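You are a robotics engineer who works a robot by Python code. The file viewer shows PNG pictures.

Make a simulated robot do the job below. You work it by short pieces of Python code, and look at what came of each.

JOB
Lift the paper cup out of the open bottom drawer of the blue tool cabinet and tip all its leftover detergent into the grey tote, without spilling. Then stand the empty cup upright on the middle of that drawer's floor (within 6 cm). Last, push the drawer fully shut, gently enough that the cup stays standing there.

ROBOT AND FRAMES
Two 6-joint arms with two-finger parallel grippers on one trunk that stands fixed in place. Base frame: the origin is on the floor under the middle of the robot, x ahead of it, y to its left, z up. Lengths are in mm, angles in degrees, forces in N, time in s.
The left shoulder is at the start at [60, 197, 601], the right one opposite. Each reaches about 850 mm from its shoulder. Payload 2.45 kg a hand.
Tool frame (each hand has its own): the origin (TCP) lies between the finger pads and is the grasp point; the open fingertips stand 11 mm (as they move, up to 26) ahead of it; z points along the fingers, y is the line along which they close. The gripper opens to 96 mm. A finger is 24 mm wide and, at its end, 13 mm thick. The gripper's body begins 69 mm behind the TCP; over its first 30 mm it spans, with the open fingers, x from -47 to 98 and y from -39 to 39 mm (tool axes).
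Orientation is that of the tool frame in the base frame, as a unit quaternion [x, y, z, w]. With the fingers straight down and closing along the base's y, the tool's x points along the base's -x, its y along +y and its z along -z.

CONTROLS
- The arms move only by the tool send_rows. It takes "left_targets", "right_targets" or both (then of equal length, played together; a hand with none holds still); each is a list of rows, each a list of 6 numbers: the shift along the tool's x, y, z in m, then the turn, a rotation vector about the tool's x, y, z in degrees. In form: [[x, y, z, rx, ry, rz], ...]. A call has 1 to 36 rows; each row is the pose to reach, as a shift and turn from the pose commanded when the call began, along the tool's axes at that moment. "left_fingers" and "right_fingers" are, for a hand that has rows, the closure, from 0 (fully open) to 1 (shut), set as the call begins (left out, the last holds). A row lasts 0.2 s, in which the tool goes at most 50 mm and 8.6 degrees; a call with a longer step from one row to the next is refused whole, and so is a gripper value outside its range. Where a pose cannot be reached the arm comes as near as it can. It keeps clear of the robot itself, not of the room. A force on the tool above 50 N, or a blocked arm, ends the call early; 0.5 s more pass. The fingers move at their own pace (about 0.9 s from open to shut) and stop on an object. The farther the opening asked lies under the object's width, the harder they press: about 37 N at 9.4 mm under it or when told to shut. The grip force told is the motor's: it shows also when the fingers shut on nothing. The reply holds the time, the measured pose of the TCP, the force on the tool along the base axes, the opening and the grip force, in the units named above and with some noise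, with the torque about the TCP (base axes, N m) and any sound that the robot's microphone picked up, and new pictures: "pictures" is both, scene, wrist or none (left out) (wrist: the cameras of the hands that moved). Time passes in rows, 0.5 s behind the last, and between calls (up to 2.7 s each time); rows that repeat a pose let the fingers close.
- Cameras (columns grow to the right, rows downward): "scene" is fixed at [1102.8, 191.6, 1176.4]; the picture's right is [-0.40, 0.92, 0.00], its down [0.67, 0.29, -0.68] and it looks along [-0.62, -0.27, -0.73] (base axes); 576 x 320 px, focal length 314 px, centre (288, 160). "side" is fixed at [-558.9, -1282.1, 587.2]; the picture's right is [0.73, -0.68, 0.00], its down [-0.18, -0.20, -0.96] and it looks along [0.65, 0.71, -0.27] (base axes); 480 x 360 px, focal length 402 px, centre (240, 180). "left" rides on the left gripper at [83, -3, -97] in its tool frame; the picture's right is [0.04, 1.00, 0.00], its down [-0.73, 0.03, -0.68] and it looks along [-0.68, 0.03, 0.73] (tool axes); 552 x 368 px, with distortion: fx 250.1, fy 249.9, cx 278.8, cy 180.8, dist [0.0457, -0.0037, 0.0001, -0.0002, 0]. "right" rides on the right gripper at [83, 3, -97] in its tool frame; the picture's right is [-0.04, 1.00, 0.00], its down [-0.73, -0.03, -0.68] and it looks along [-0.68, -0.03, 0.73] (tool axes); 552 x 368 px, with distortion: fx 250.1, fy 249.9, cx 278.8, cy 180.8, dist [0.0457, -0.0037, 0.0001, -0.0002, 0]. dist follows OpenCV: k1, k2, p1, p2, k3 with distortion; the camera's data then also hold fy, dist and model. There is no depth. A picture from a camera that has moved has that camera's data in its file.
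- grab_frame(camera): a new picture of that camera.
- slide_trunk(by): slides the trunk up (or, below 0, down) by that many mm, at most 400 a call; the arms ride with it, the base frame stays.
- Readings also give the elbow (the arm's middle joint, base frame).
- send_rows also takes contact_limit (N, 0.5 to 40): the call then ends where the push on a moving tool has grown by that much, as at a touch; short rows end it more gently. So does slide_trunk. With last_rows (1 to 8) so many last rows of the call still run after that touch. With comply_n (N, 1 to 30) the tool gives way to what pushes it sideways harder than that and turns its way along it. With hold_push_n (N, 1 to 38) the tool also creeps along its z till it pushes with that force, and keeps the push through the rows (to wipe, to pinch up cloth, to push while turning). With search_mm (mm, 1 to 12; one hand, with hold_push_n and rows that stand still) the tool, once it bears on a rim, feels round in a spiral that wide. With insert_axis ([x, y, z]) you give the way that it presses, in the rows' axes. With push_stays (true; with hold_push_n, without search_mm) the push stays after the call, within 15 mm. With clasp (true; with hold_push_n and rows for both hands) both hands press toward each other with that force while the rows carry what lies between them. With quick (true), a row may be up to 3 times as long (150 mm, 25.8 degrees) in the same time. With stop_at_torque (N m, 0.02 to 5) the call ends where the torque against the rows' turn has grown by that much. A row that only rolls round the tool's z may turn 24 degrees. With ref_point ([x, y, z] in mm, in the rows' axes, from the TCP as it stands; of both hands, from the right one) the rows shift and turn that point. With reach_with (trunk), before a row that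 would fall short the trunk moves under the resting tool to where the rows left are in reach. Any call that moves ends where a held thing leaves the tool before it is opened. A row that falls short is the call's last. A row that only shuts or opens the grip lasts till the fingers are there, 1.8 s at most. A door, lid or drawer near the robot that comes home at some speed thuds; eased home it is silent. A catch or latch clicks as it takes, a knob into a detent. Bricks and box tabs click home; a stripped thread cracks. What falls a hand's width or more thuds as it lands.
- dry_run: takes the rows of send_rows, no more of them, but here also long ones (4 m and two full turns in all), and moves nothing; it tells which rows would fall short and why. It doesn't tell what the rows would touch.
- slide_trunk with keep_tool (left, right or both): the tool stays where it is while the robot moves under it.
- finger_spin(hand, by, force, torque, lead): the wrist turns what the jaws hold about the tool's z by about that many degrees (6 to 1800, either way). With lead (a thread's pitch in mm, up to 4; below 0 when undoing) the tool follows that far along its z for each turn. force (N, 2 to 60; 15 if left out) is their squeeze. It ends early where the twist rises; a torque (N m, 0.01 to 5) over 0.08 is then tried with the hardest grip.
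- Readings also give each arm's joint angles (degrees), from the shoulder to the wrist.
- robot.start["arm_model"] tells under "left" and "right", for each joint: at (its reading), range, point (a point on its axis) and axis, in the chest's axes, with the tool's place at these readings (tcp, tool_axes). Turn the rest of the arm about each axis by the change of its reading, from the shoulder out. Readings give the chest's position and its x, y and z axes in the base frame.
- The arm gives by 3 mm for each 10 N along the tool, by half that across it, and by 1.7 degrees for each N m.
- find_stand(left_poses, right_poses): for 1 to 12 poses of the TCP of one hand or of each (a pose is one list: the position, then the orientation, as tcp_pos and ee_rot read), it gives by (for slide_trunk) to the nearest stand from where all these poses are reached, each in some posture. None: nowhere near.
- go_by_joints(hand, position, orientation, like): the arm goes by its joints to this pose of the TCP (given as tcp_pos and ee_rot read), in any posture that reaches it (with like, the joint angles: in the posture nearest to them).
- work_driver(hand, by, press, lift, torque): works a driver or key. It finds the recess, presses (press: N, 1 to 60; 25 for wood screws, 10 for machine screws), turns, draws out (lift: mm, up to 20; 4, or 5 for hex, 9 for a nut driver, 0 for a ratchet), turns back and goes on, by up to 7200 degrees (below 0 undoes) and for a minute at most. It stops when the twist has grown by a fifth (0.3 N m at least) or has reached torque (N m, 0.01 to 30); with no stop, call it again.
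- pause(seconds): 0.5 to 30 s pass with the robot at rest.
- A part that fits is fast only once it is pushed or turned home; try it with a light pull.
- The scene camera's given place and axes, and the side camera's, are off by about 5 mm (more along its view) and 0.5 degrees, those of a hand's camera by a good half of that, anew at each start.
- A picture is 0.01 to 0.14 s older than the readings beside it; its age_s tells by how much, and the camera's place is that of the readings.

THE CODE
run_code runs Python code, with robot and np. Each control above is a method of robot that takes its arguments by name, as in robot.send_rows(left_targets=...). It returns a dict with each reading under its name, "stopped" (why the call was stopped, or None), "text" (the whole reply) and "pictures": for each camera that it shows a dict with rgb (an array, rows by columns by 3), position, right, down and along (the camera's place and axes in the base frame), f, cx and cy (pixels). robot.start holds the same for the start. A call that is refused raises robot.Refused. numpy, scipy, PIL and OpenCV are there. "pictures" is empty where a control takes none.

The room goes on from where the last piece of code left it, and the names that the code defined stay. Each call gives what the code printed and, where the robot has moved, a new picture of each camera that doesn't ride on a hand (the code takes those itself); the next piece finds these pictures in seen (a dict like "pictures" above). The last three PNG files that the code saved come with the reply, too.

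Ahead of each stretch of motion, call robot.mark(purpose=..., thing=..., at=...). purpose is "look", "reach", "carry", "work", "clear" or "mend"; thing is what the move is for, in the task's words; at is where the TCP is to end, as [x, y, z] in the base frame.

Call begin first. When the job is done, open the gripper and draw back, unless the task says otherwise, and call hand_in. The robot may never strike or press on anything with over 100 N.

Request:
begin()

```text
The code runs in /workdir/runs/start0.
time_s: 0.0
left_tcp_pos: [534.4, 317.6, 683.2]
left_ee_rot: [0.001, 1.0, 0.0, 0.0]
left_wrist_force: [-0.3, -0.1, -0.9]
left_torque: [-0.01, 0.01, 0.01]
left_width: 95.9
left_gripper_force: 0.0
left_joint angles: [1.1, 28.5, 0.0, 58.5, -20.1, 92.5, -2.1]
left_elbow: [253.0, 296.5, 860.0]
right_tcp_pos: [349.7, -412.9, 676.3]
right_ee_rot: [0.0, 1.0, 0.0, 0.0]
right_wrist_force: [-0.7, 0.8, -0.2]
right_torque: [-0.04, 0.03, -0.03]
right_width: 96.1
right_gripper_force: 0.1
right_joint angles: [19.3, -2.8, 0.0, 96.4, -19.2, 80.2, -17.0]
right_elbow: [77.3, -316.9, 916.5]
trunk travel left (down, up): [-76.0, 514.0]
chest position: [-0.2, 0.5, 599.6]
chest axes: [[1.0, -0.0002, -0.0005], [0.0002, 1.0, 0.0], [0.0005, 0.0, 1.0]]
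at 0 s; pictures: scene, side
```

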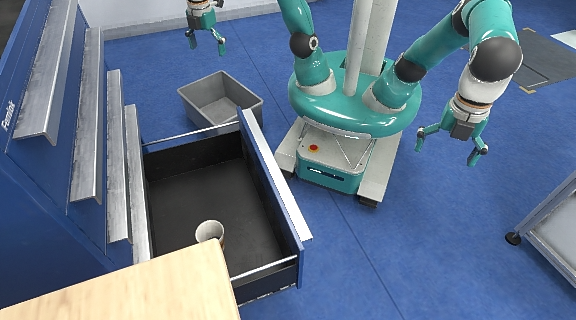

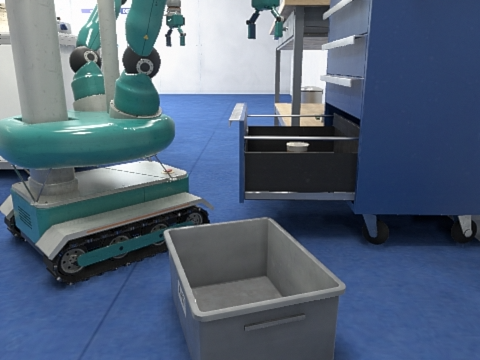

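```python
from PIL import Image
import cv2, json
print(robot.start.keys())
print(json.dumps(robot.start["arm_model"], default=lambda o: np.asarray(o).tolist()))
P=robot.start["pictures"]
for k,v in P.items():
    print(k,{a:b for a,b in v.items() if a!='rgb'})
def save(img,name,s=2,crop=None):
    if crop: 
        x0,y0,x1,y1=crop; img=img[y0:y1,x0:x1]
    Image.fromarray(img).resize((int(img.shape[1]*s),int(img.shape[0]*s)),Image.BICUBIC).save(name)
save(P['scene']['rgb'],'scene.png',3)
save(P['side']['rgb'],'side.png',3)
r=robot.grab_frame(camera='right')
print(r.keys(), r['text'])
save(r['pictures']['right']['rgb'],'right.png',2)
```

```text
dict_keys(['stopped', 'text', 'time_s', 'left_tcp_pos', 'left_ee_rot', 'left_wrist_force', 'left_torque', 'left_width', 'left_gripper_force', 'left_joint angles', 'left_elbow', 'right_tcp_pos', 'right_ee_rot', 'right_wrist_force', 'right_torque', 'right_width', 'right_gripper_force', 'right_joint angles', 'right_elbow', 'trunk travel left (down, up)', 'chest position', 'chest axes', 'pictures', 'arm_model'])
{"left": {"at": [1.09, 28.45, 0.0, 58.49, -20.06, 92.49, -2.08], "range": [[-129.0, 129.0], [-84.0, 118.0], [0.0, 0.0], [2.0, 147.0], [-164.0, 164.0], [-115.0, 115.0], [-172.0, 172.0]], "point": [[59.8, 143.0, -147.0], [59.7, 197.2, 1.5], [107.5, 228.3, 84.2], [250.2, 295.8, 261.0], [339.4, 311.2, 298.3], [533.1, 318.2, 306.9], [533.1, 318.2, 236.9]], "axis": [[-0.0005, 0.3429, 0.9394], [-0.0189, 0.9392, -0.3429], [0.0, 0.0, 0.0], [-0.0189, 0.9392, -0.3429], [-0.9984, -0.0362, -0.0441], [-0.0363, 0.9993, -0.0001], [-0.0006, 0.0001, 1.0]], "slides": [false, false, false, false, false, false, false], "tcp": [533.2, 318.2, 85.3], "tool_axes": [[-1.0, 0.0001, -0.0006], [0.0001, 1.0, -0.0001], [0.0006, -0.0001, -1.0]]}, "right":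 {"at": [19.26, -2.82, 0.0, 96.37, -19.17, 80.16, -16.99], "range": [[-129.0, 129.0], [-84.0, 118.0], [0.0, 0.0], [2.0, 147.0], [-164.0, 164.0], [-115.0, 115.0], [-172.0, 172.0]], "point": [[59.8, -143.0, -147.0], [59.7, -197.2, 1.5], [55.0, -230.1, 96.3], [77.4, -318.3, 315.1], [165.5, -357.4, 332.6], [348.2, -413.3, 299.6], [348.3, -413.3, 229.6]], "axis": [[0.0005, 0.3429, -0.9394], [0.3296, 0.8868, 0.3239], [0.0, 0.0, 0.0], [0.3296, 0.8868, 0.3239], [0.9423, -0.288, -0.1704], [0.2924, 0.9563, 0.0004], [0.0006, 0.0002, -1.0]], "slides": [false, false, false, false, false, false, false], "tcp": [348.4, -413.2, 78.0], "tool_axes": [[-1.0, 0.0001, -0.0006], [0.0001, 1.0, 0.0002], [0.0006, 0.0002, -1.0]]}}
scene {'position': array([1102.8,  191.6, 1176.4]), 'right': array([-0.3992,  0.9169,  0.    ]), 'down': array([ 0.6728,  0.2929, -0.6794]), 'along': array([-0.6229, -0.2712, -0.7338]), 'f': 313.6, 'cx': 288.0, 'cy': 160.0, 'age_s': 0.051}
right {'position': array([ 265.9, -409.1,  774.8]), 'right': array([3.990e-02, 9.992e-01, 1.000e-04]), 'down': array([ 0.7352, -0.0294,  0.6772]), 'along': array([ 0.6766, -0.027 , -0.7359]), 'f': 250.1, 'cx': 278.8, 'cy': 180.8, 'fy': 249.9, 'dist': array([ 0.0457, -0.0037,  0.0001, -0.0002,  0.    ]), 'model': 'radial', 'age_s': 0.03}
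left {'position': array([451.1, 314.6, 780.8]), 'right': array([-0.0403,  0.9992, -0.0011]), 'down': array([0.7341, 0.0303, 0.6784]), 'along': array([ 0.6779,  0.0266, -0.7347]), 'f': 250.1, 'cx': 278.8, 'cy': 180.8, 'fy': 249.9, 'dist': array([ 0.0457, -0.0037,  0.0001, -0.0002,  0.    ]), 'model': 'radial', 'age_s': 0.037}
side {'position': array([ -558.9, -1282.1,   587.2]), 'right': array([ 0.7336, -0.6796,  0.    ]), 'down': array([-0.184 , -0.1986, -0.9626]), 'along': array([ 0.6542,  0.7062, -0.2708]), 'f': 402.4, 'cx': 240.0, 'cy': 180.0, 'age_s': 0.026}
dict_keys(['stopped', 'text', 'taken', 'pictures']) taken
at 0 s; pictures: scene.png, side.png, right.png
```

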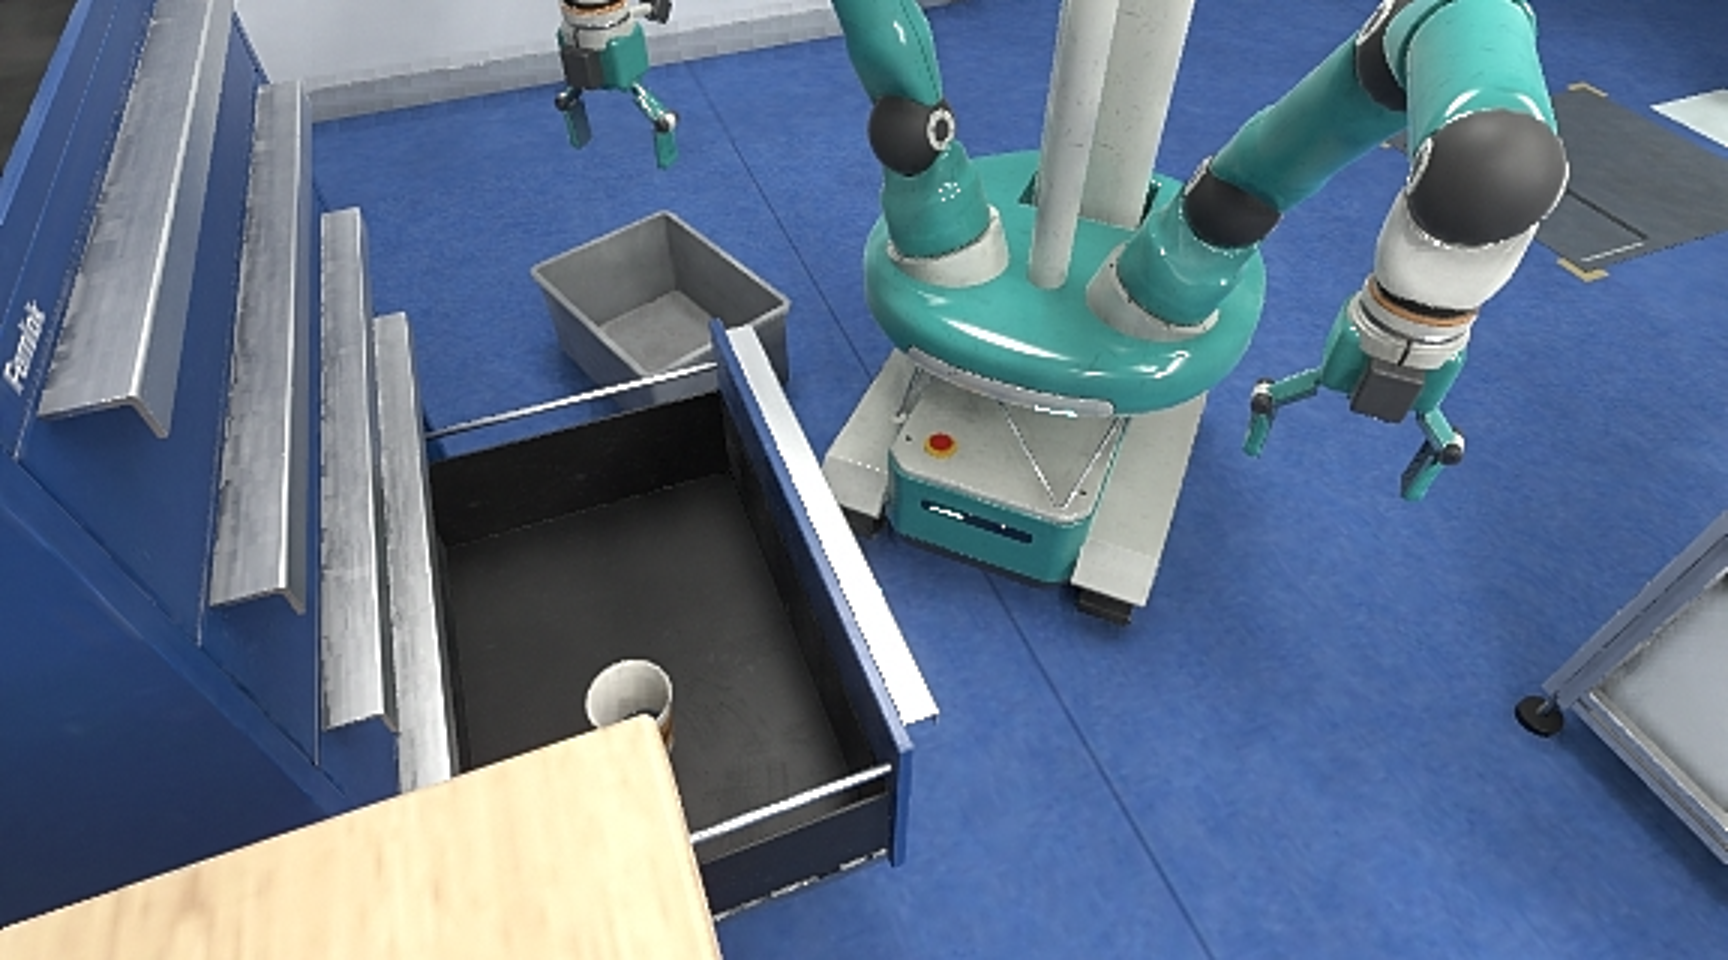

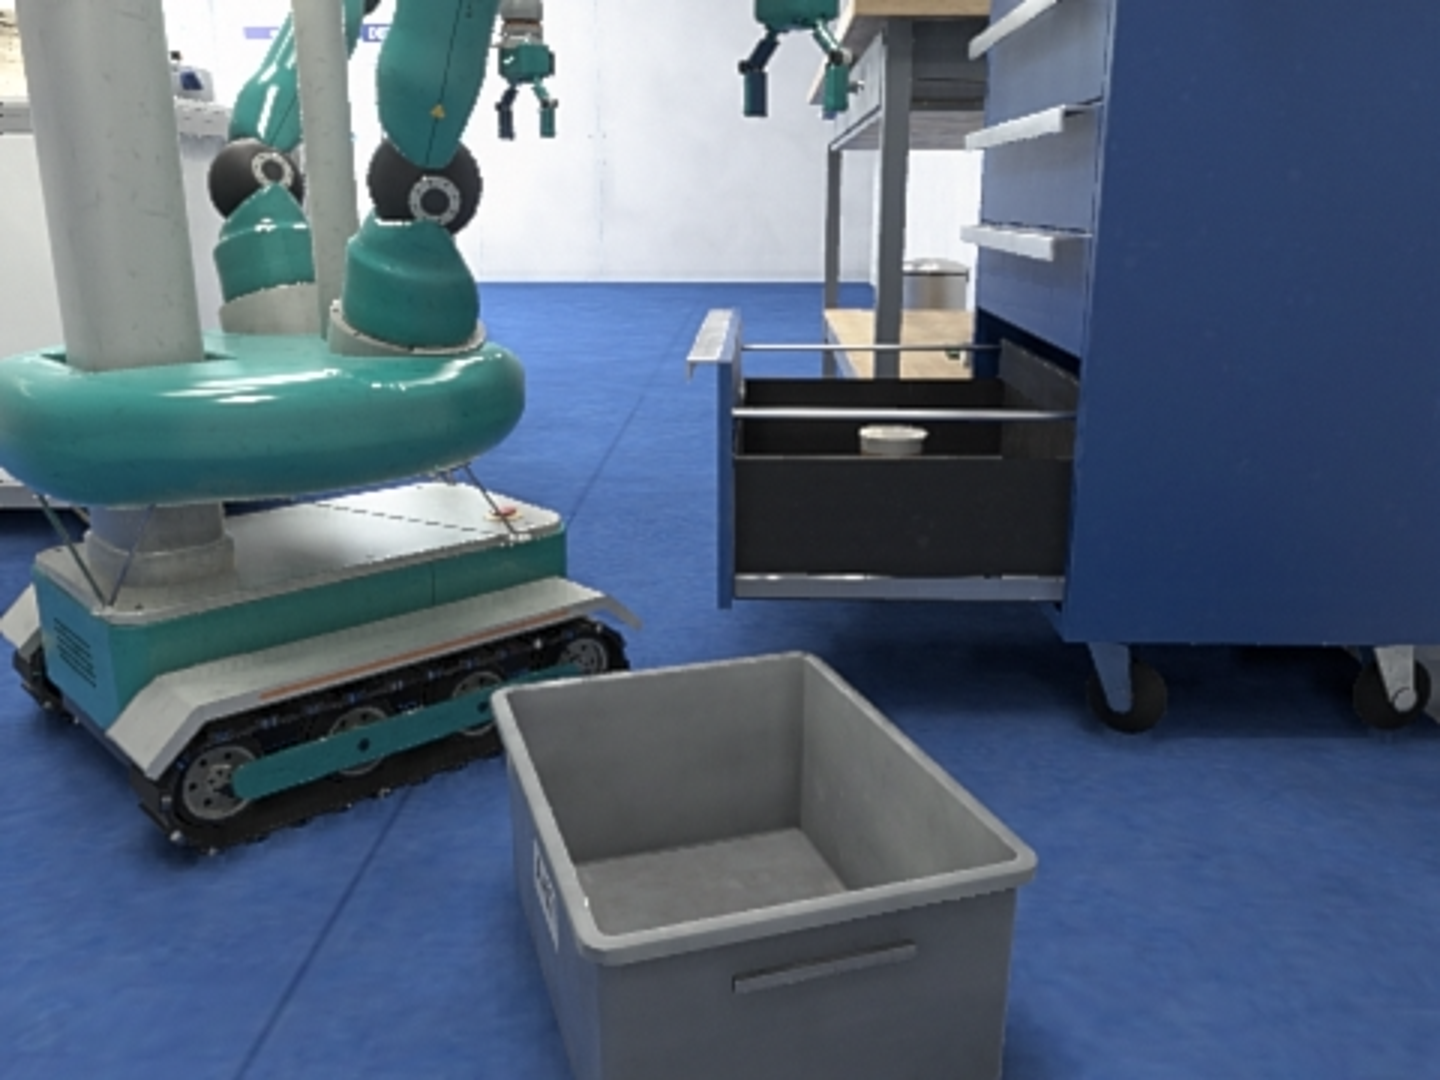

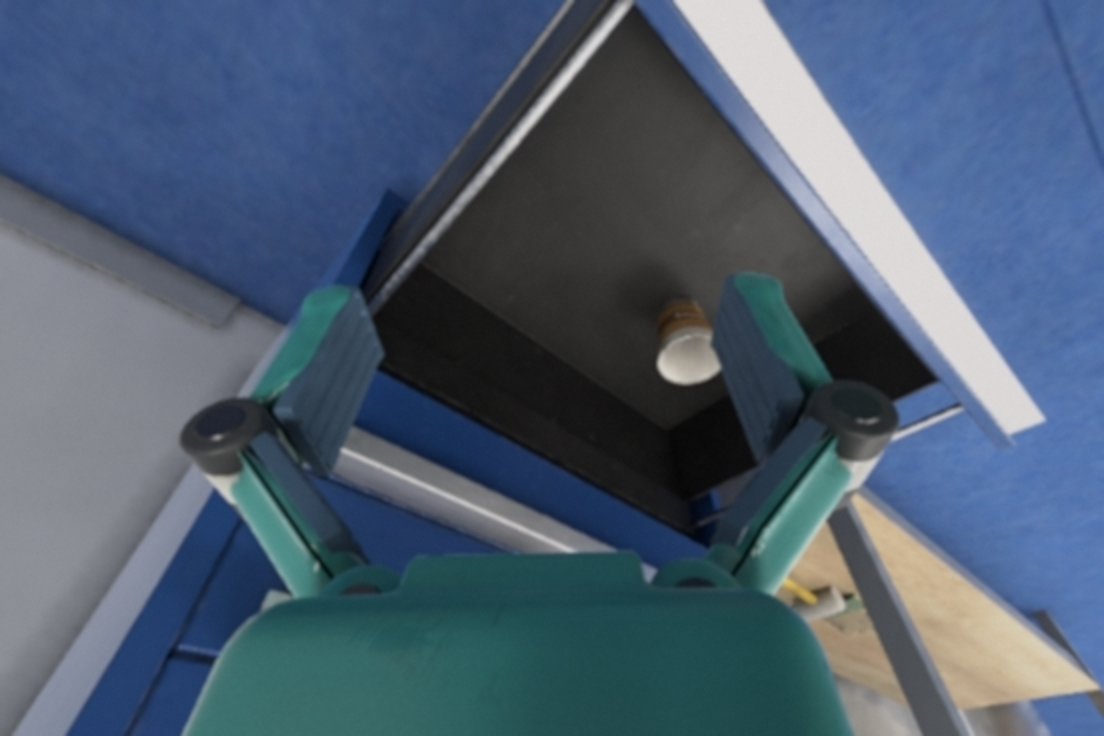

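```python
def avg(cam,n=6):
    L=[robot.grab_frame(camera=cam)['pictures'][cam] for i in range(n)]
    c=dict(L[-1]); c['rgb']=np.mean([l['rgb'].astype(float) for l in L],0).round().astype(np.uint8)
    for k in ['position','right','down','along']:
        c[k]=np.mean([l[k] for l in L],0)
    return c
C0={k:avg(k) for k in ['scene','side','left','right']}
from PIL import ImageDraw
def show(c,name,crop=None,s=4,gamma=1.0,grid=10,pts=None):
    img=c['rgb'] if isinstance(c,dict) else c
    if crop is None: crop=(0,0,img.shape[1],img.shape[0])
    x0,y0,x1,y1=crop
    im=(255*(img[y0:y1,x0:x1]/255.)**gamma).astype(np.uint8)
    im=Image.fromarray(im).resize(((x1-x0)*s,(y1-y0)*s),Image.BICUBIC)
    d=ImageDraw.Draw(im)
    if grid:
        for x in range((x0//grid+1)*grid,x1,grid):
            d.line([((x-x0+.5)*s,0),((x-x0+.5)*s,8)],fill=(255,255,0)); d.text(((x-x0+.5)*s-8,9),str(x),fill=(255,255,0))
        for y in range((y0//grid+1)*grid,y1,grid):
            d.line([(0,(y-y0+.5)*s),(8,(y-y0+.5)*s)],fill=(255,255,0)); d.text((10,(y-y0+.5)*s-5),str(y),fill=(255,255,0))
    if pts is not None:
        for p in pts:
            X=(p[0]-x0+.5)*s;Y=(p[1]-y0+.5)*s
            d.ellipse([X-1.5,Y-1.5,X+1.5,Y+1.5],fill=(255,0,0))
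    im.save(name)
show(C0['left'],'a.png',s=2,grid=50)
show(C0['right'],'b.png',crop=(160,0,552,300),s=4,gamma=0.6,grid=20)
show(C0['scene'],'c.png',crop=(110,50,330,320),s=5,gamma=0.6,grid=20)
```

```text
at 0 s; pictures: a.png, b.png, c.png
```

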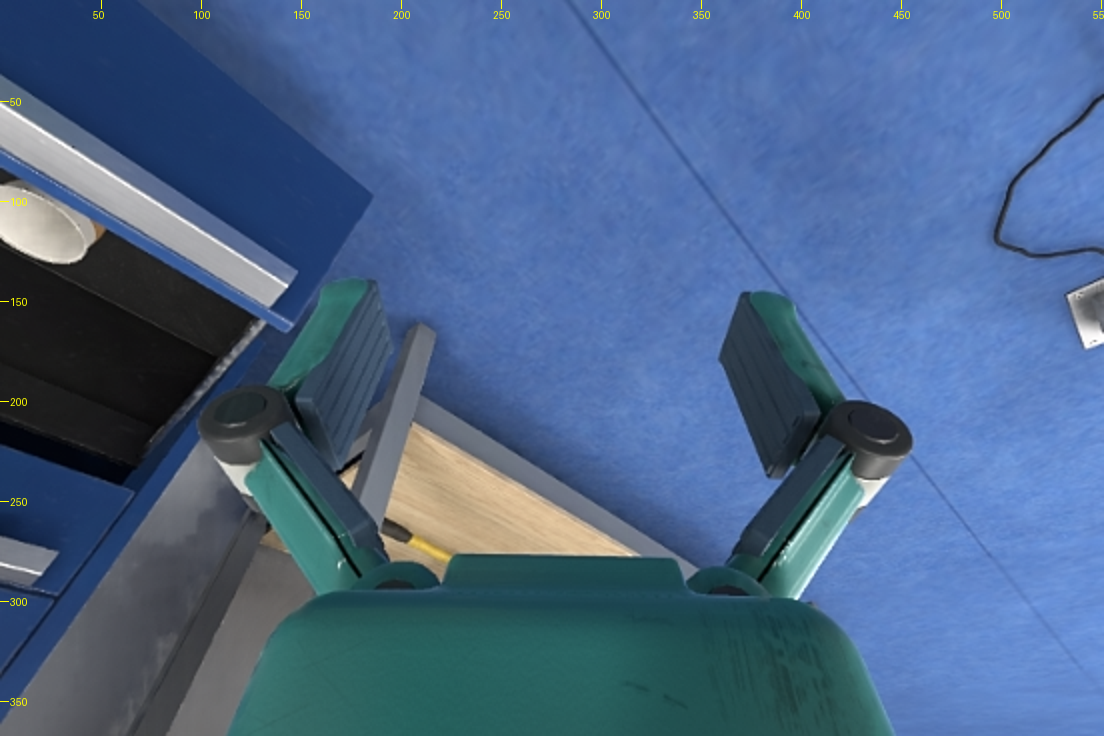

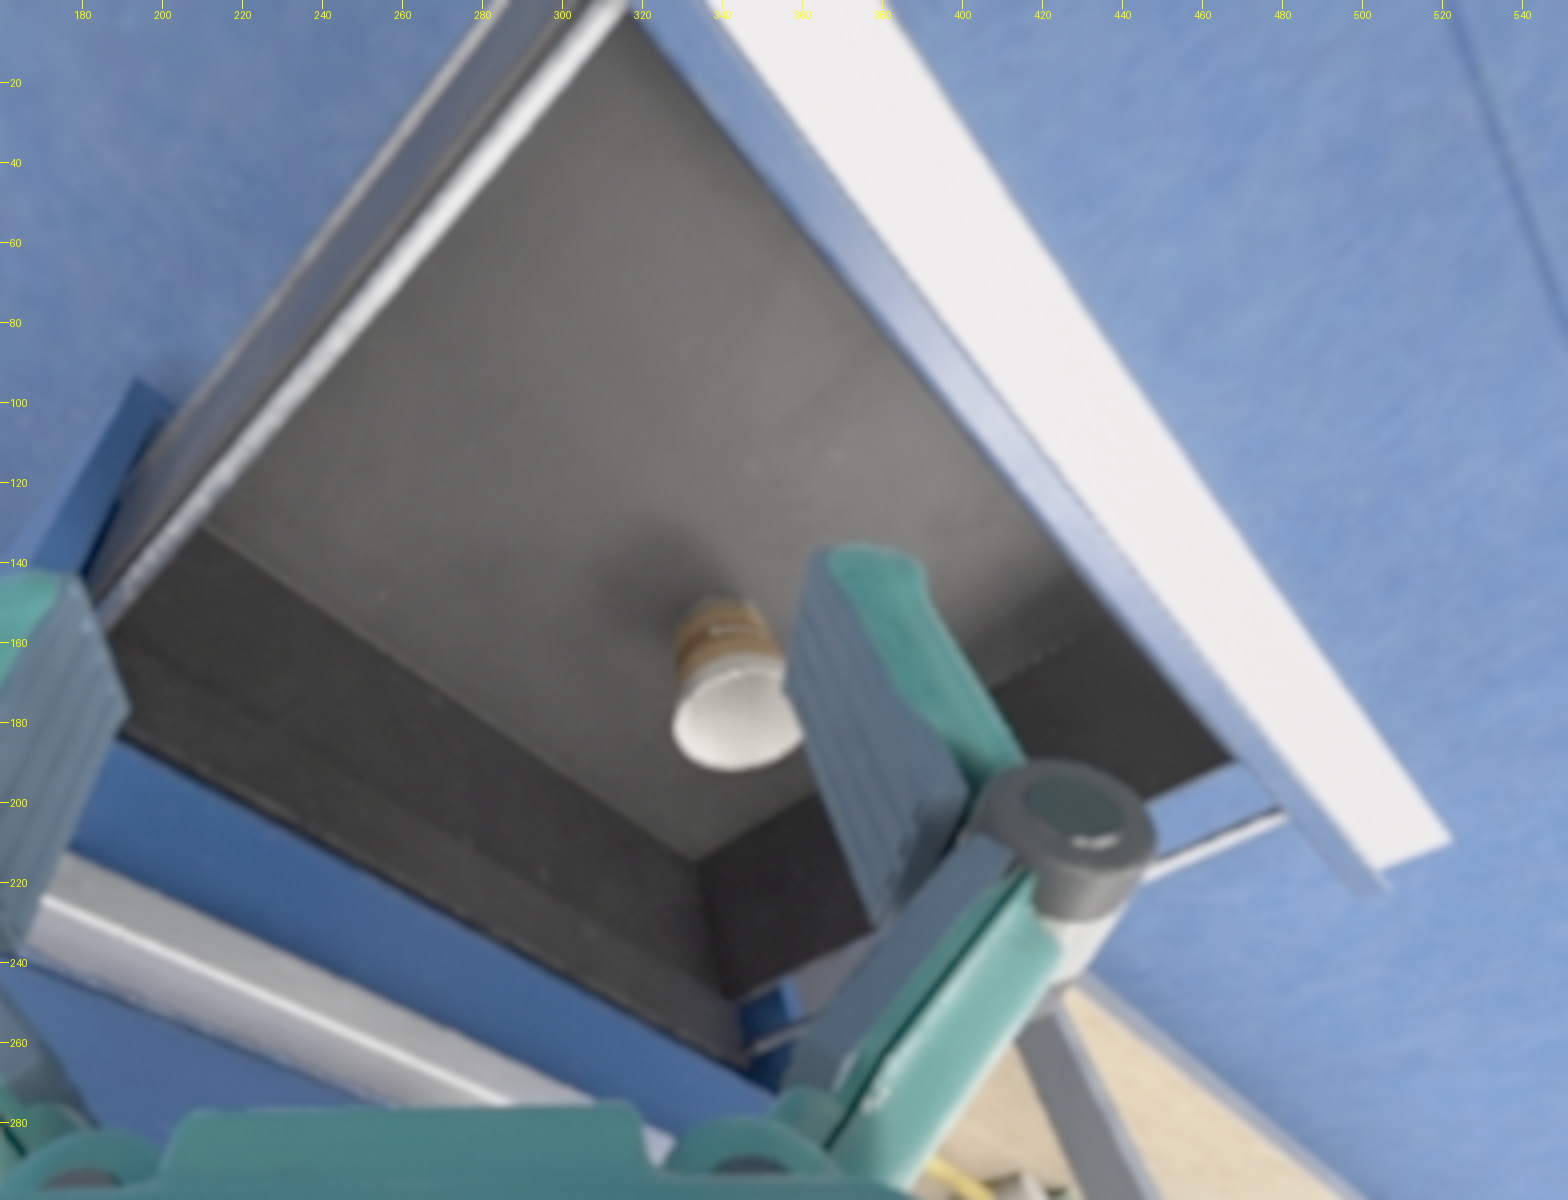

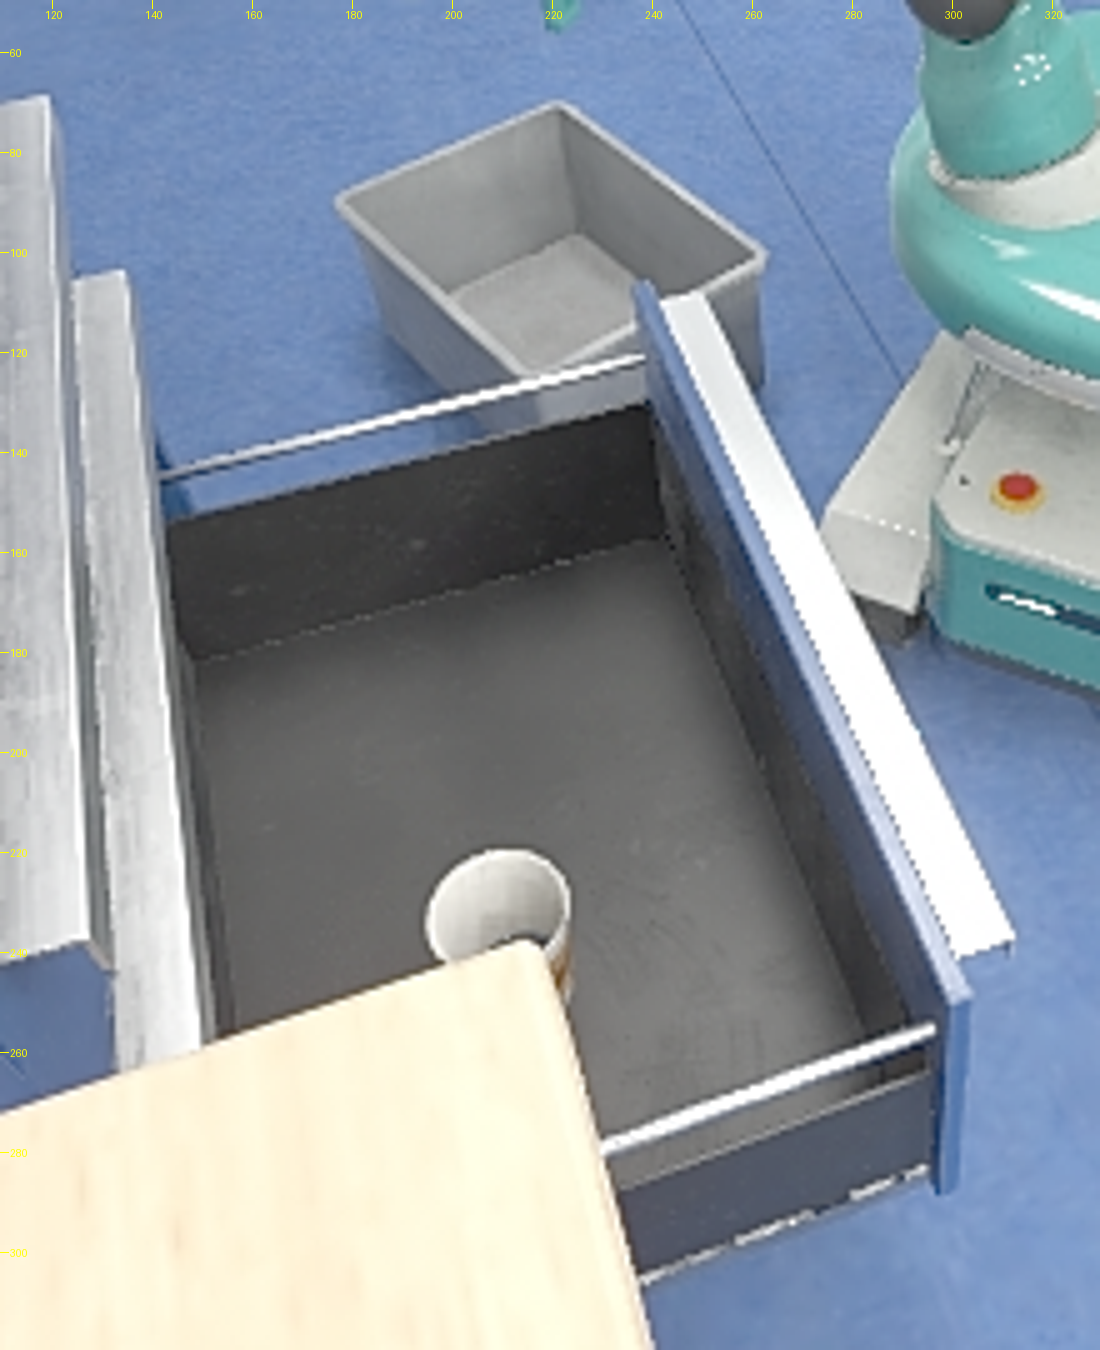

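```python
show(C0['side'],'a.png',crop=(215,60,385,225),s=8,gamma=0.6,grid=10)
show(C0['side'],'b.png',crop=(150,200,360,360),s=6,gamma=0.8,grid=10)
show(C0['left'],'c.png',crop=(0,40,200,300),s=5,gamma=0.6,grid=10)
```

```text
at 0 s; pictures: a.png, b.png, c.png
```

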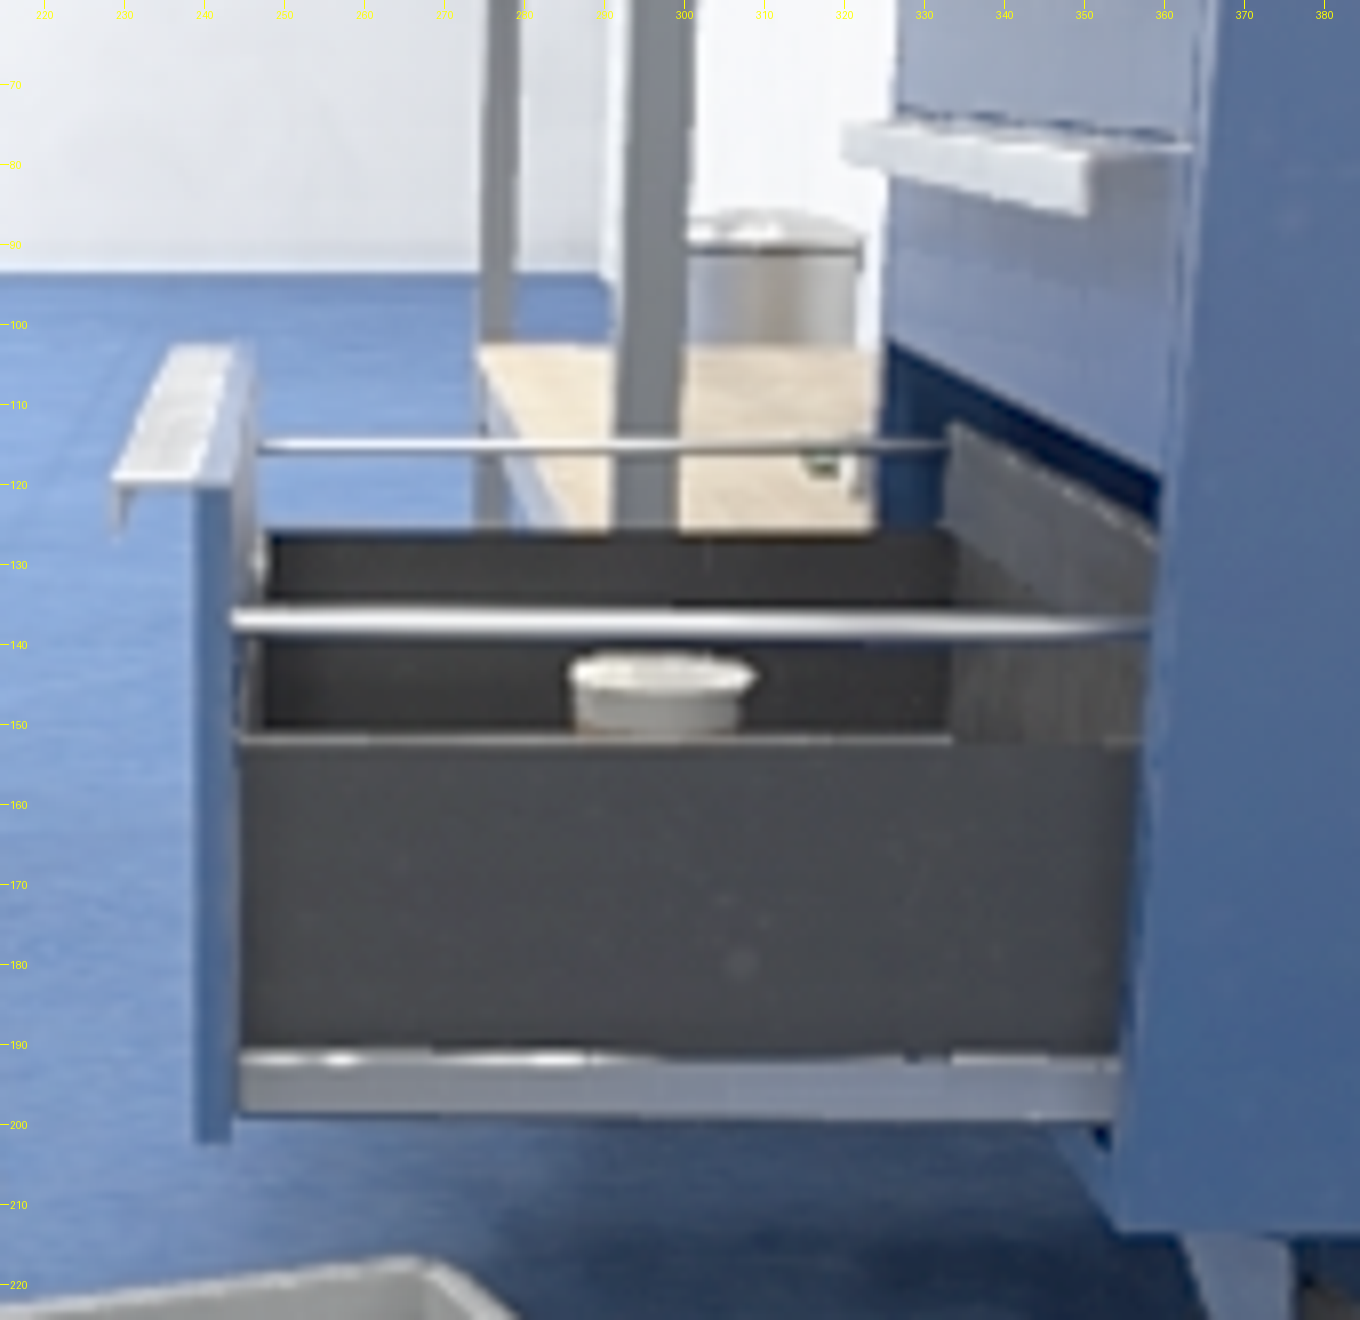

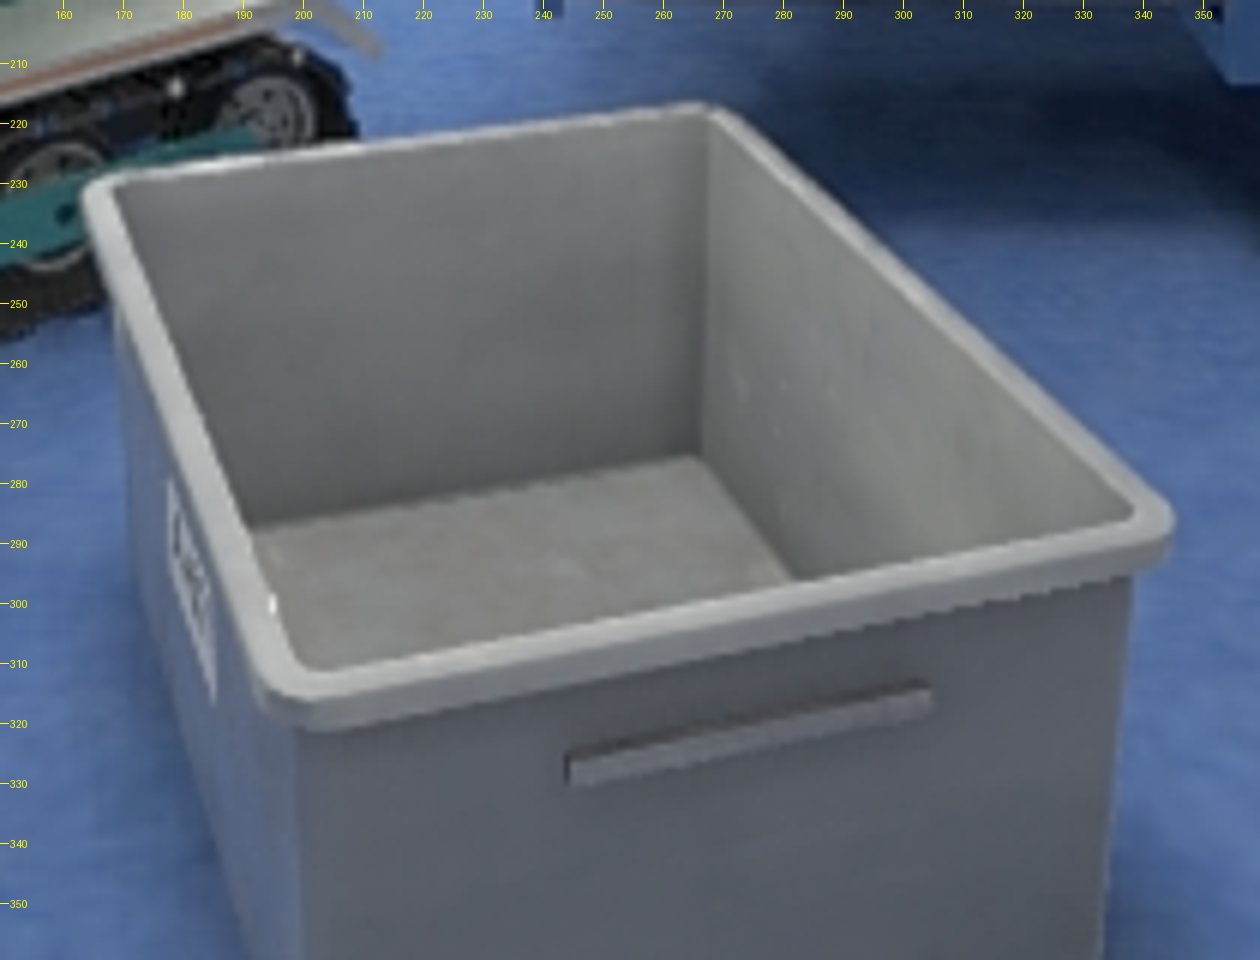

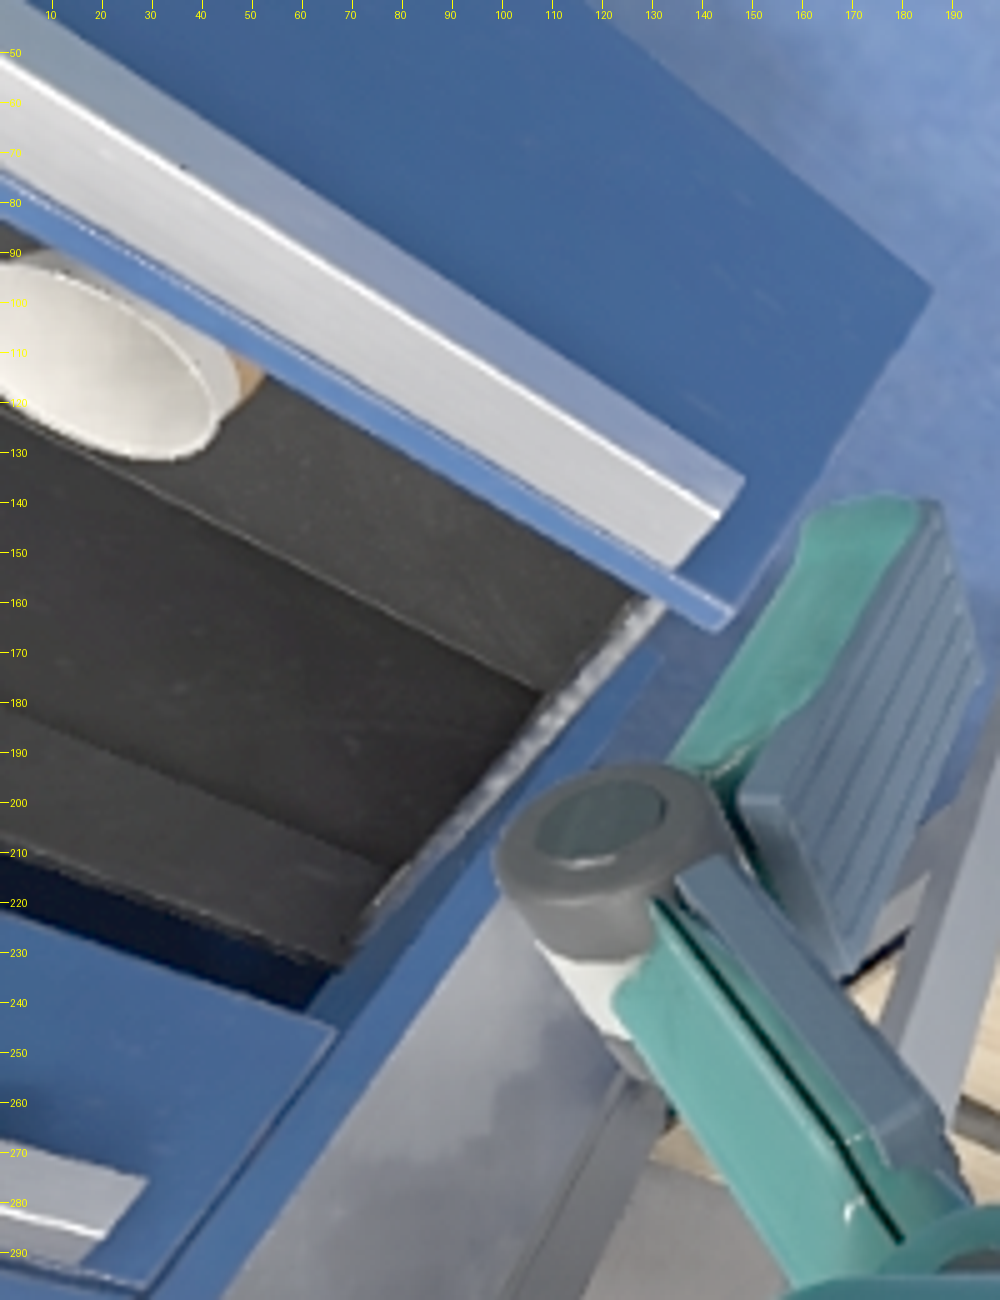

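```python
from scipy.spatial.transform import Rotation as Rot, Slerp
from scipy.optimize import least_squares
np.set_printoptions(precision=1,suppress=True,linewidth=160)
def ray(c,uv):
    u,v=uv
    if 'dist' in c:
        K=np.array([[c['f'],0,c['cx']],[0,c['fy'],c['cy']],[0,0,1]])
        x,y=cv2.undistortPoints(np.array([[[u,v]]],float),K,np.array(c['dist']))[0,0]
    else:
        x=(u+.5-c['cx'])/c['f'];y=(v+.5-c['cy'])/c['f']
    d=c['right']*x+c['down']*y+c['along']
    return np.array(c['position'],float),d/np.linalg.norm(d)
def proj(c,p):
    p=np.atleast_2d(p)-c['position']
    z=p@c['along'];x=p@c['right']/z;y=p@c['down']/z
    if 'dist' in c:
        k1,k2,p1,p2,k3=c['dist'];r2=x*x+y*y;k=1+k1*r2+k2*r2**2+k3*r2**3
        xd=x*k+2*p1*x*y+p2*(r2+2*x*x);yd=y*k+p1*(r2+2*y*y)+2*p2*x*y
        return np.c_[xd*c['f']+c['cx'],yd*c['fy']+c['cy']]
    return np.c_[x*c['f']+c['cx']-.5,y*c['f']+c['cy']-.5]
def tri(obs):
    A=np.zeros((3,3));b=np.zeros(3);R=[]
    for c,uv in obs:
        o,d=ray(c,uv);M=np.eye(3)-np.outer(d,d);A+=M;b+=M@o;R.append((o,M))
    p=np.linalg.solve(A,b)
    return p,np.array([np.linalg.norm(M@(p-o)) for o,M in R])
def onz(c,uv,z):
    o,d=ray(c,uv);return o+d*(z-o[2])/d[2]
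sc,sd,cl,cr=C0['scene'],C0['side'],C0['left'],C0['right']
S=lambda X,Y:(sc,(110+X/5-.5,50+Y/5-.5))
D=lambda X,Y:(sd,(215+X/8-.5,60+Y/8-.5))
D2=lambda X,Y:(sd,(150+X/6-.5,200+Y/6-.5))
L=lambda X,Y:(cl,(X/5-.5,40+Y/5-.5))
Rr=lambda X,Y:(cr,(160+X/4-.5,Y/4-.5))
pts={
'cup rim c':[S(498,912),D(662,674),Rr(742,720),L(92,360)],
'front top far inner':[S(950,1002),Rr(1365,900),L(714,632),D(254,343)],
'front top far outer':[S(970,994),Rr(1391,888),L(737,612),D(238,343)],
'front bot far outer':[S(957,1192),L(933,289)],
'front top near outer':[S(650,281),D(194,488)],
'front top near inner':[S(635,285),D(231,488)],
'handle far outer':[S(1015,938),Rr(1452,841),L(721,516),D(172,345)],
'handle near outer':[S(703,292),D(111,480)],
'rail near front':[S(643,358),D(233,619)],
'rail far front':[S(935,1027),D(260,445),Rr(1285,815)],
'wall near front':[S(648,402),D(240,740)],
'wall far front':[S(930,1070),D(268,530),Rr(1238,762)],
'floor back far':[Rr(697,860),L(545,692)],
'floor back near':[S(192,660),Rr(190,515)],
'backwall top far':[D(950,424),Rr(748,1066),L(343,968)],
'handle2 near outer':[S(125,270),D(1090,152)],
'tote A':[S(557,100),D2(290,700)],
'tote B':[S(334,202),D2(1178,515)],
'tote C':[S(768,256),D2(82,182)],
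}
T={}
for k,o in pts.items():
    T[k],e=tri(o);print(k,T[k],e)
```

```text
cup rim c [ 735.8 -240.8  273.7] [ 7.2  5.5  8.2 11.9]
front top far inner [746.7  73.1 423.7] [5.2 8.9 8.3 6.7]
front top far outer [738.8  81.6 422.7] [6.2 8.6 9.1 5.5]
front bot far outer [739.9  84.3 163.7] [5.1 5.1]
front top near outer [ 281.7 -369.6  427. ] [1.2 1.2]
front top near inner [ 291.8 -378.2  427.1] [2.2 2.2]
handle far outer [698.1  90.6 422.7] [4.7 9.1 7.6 7.3]
handle near outer [ 277.3 -325.9  426.5] [1.5 1.5]
rail near front [ 308.3 -366.1  372.3] [0.6 0.6]
rail far front [732.5  55.3 367.4] [2.3 5.7 6.7]
wall near front [ 308.1 -369.   324.2] [0.4 0.4]
wall far front [736.3  54.8 319.2] [2.1 3.7 4.9]
floor back far [1036.2 -226.4  149.1] [6. 6.]
floor back near [ 605.7 -618.   202.4] [9.6 9.6]
backwall top far [1022.4 -214.8  377. ] [ 8.2 13.4  7.7]
handle2 near outer [ 544.4 -590.4  552.7] [2.2 2.2]
tote A [-223.4 -812.2  195.3] [5.2 5.2]
tote B [  40.3 -924.8  193.6] [1.6 1.6]
tote C [ -60.6 -455.7  190.5] [3.3 3.3]
at 0 s; pictures: none, as the robot has not moved
```

```python
def multi(items,name):
    ims=[]
    for it in items:
        show(it[0],'_t.png',crop=it[1],s=it[2],gamma=it[3] if len(it)>3 else 0.8,grid=5 if it[2]>=8 else 20,pts=it[4] if len(it)>4 else None); ims.append(Image.open('_t.png').copy())
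    W=sum(i.width for i in ims);H=max(i.height for i in ims)
    o=Image.new('RGB',(W,H));x=0
    for i in ims:o.paste(i,(x,0));x+=i.width
    import os; os.remove('_t.png')
    o.save(name)
multi([(sc,(188,212,232,256),12,1.0),(cr,(320,142,368,198),10,0.8),(sd,(280,135,315,158),14,0.8)],'a.png')
multi([(sc,(180,20,235,62),12),(sc,(408,118,496,172),10)],'b.png')
multi([(sd,(158,20,192,52),16),(sd,(240,10,290,45),16)],'c.png')
```

```text
at 0 s; pictures: a.png, b.png, c.png
```

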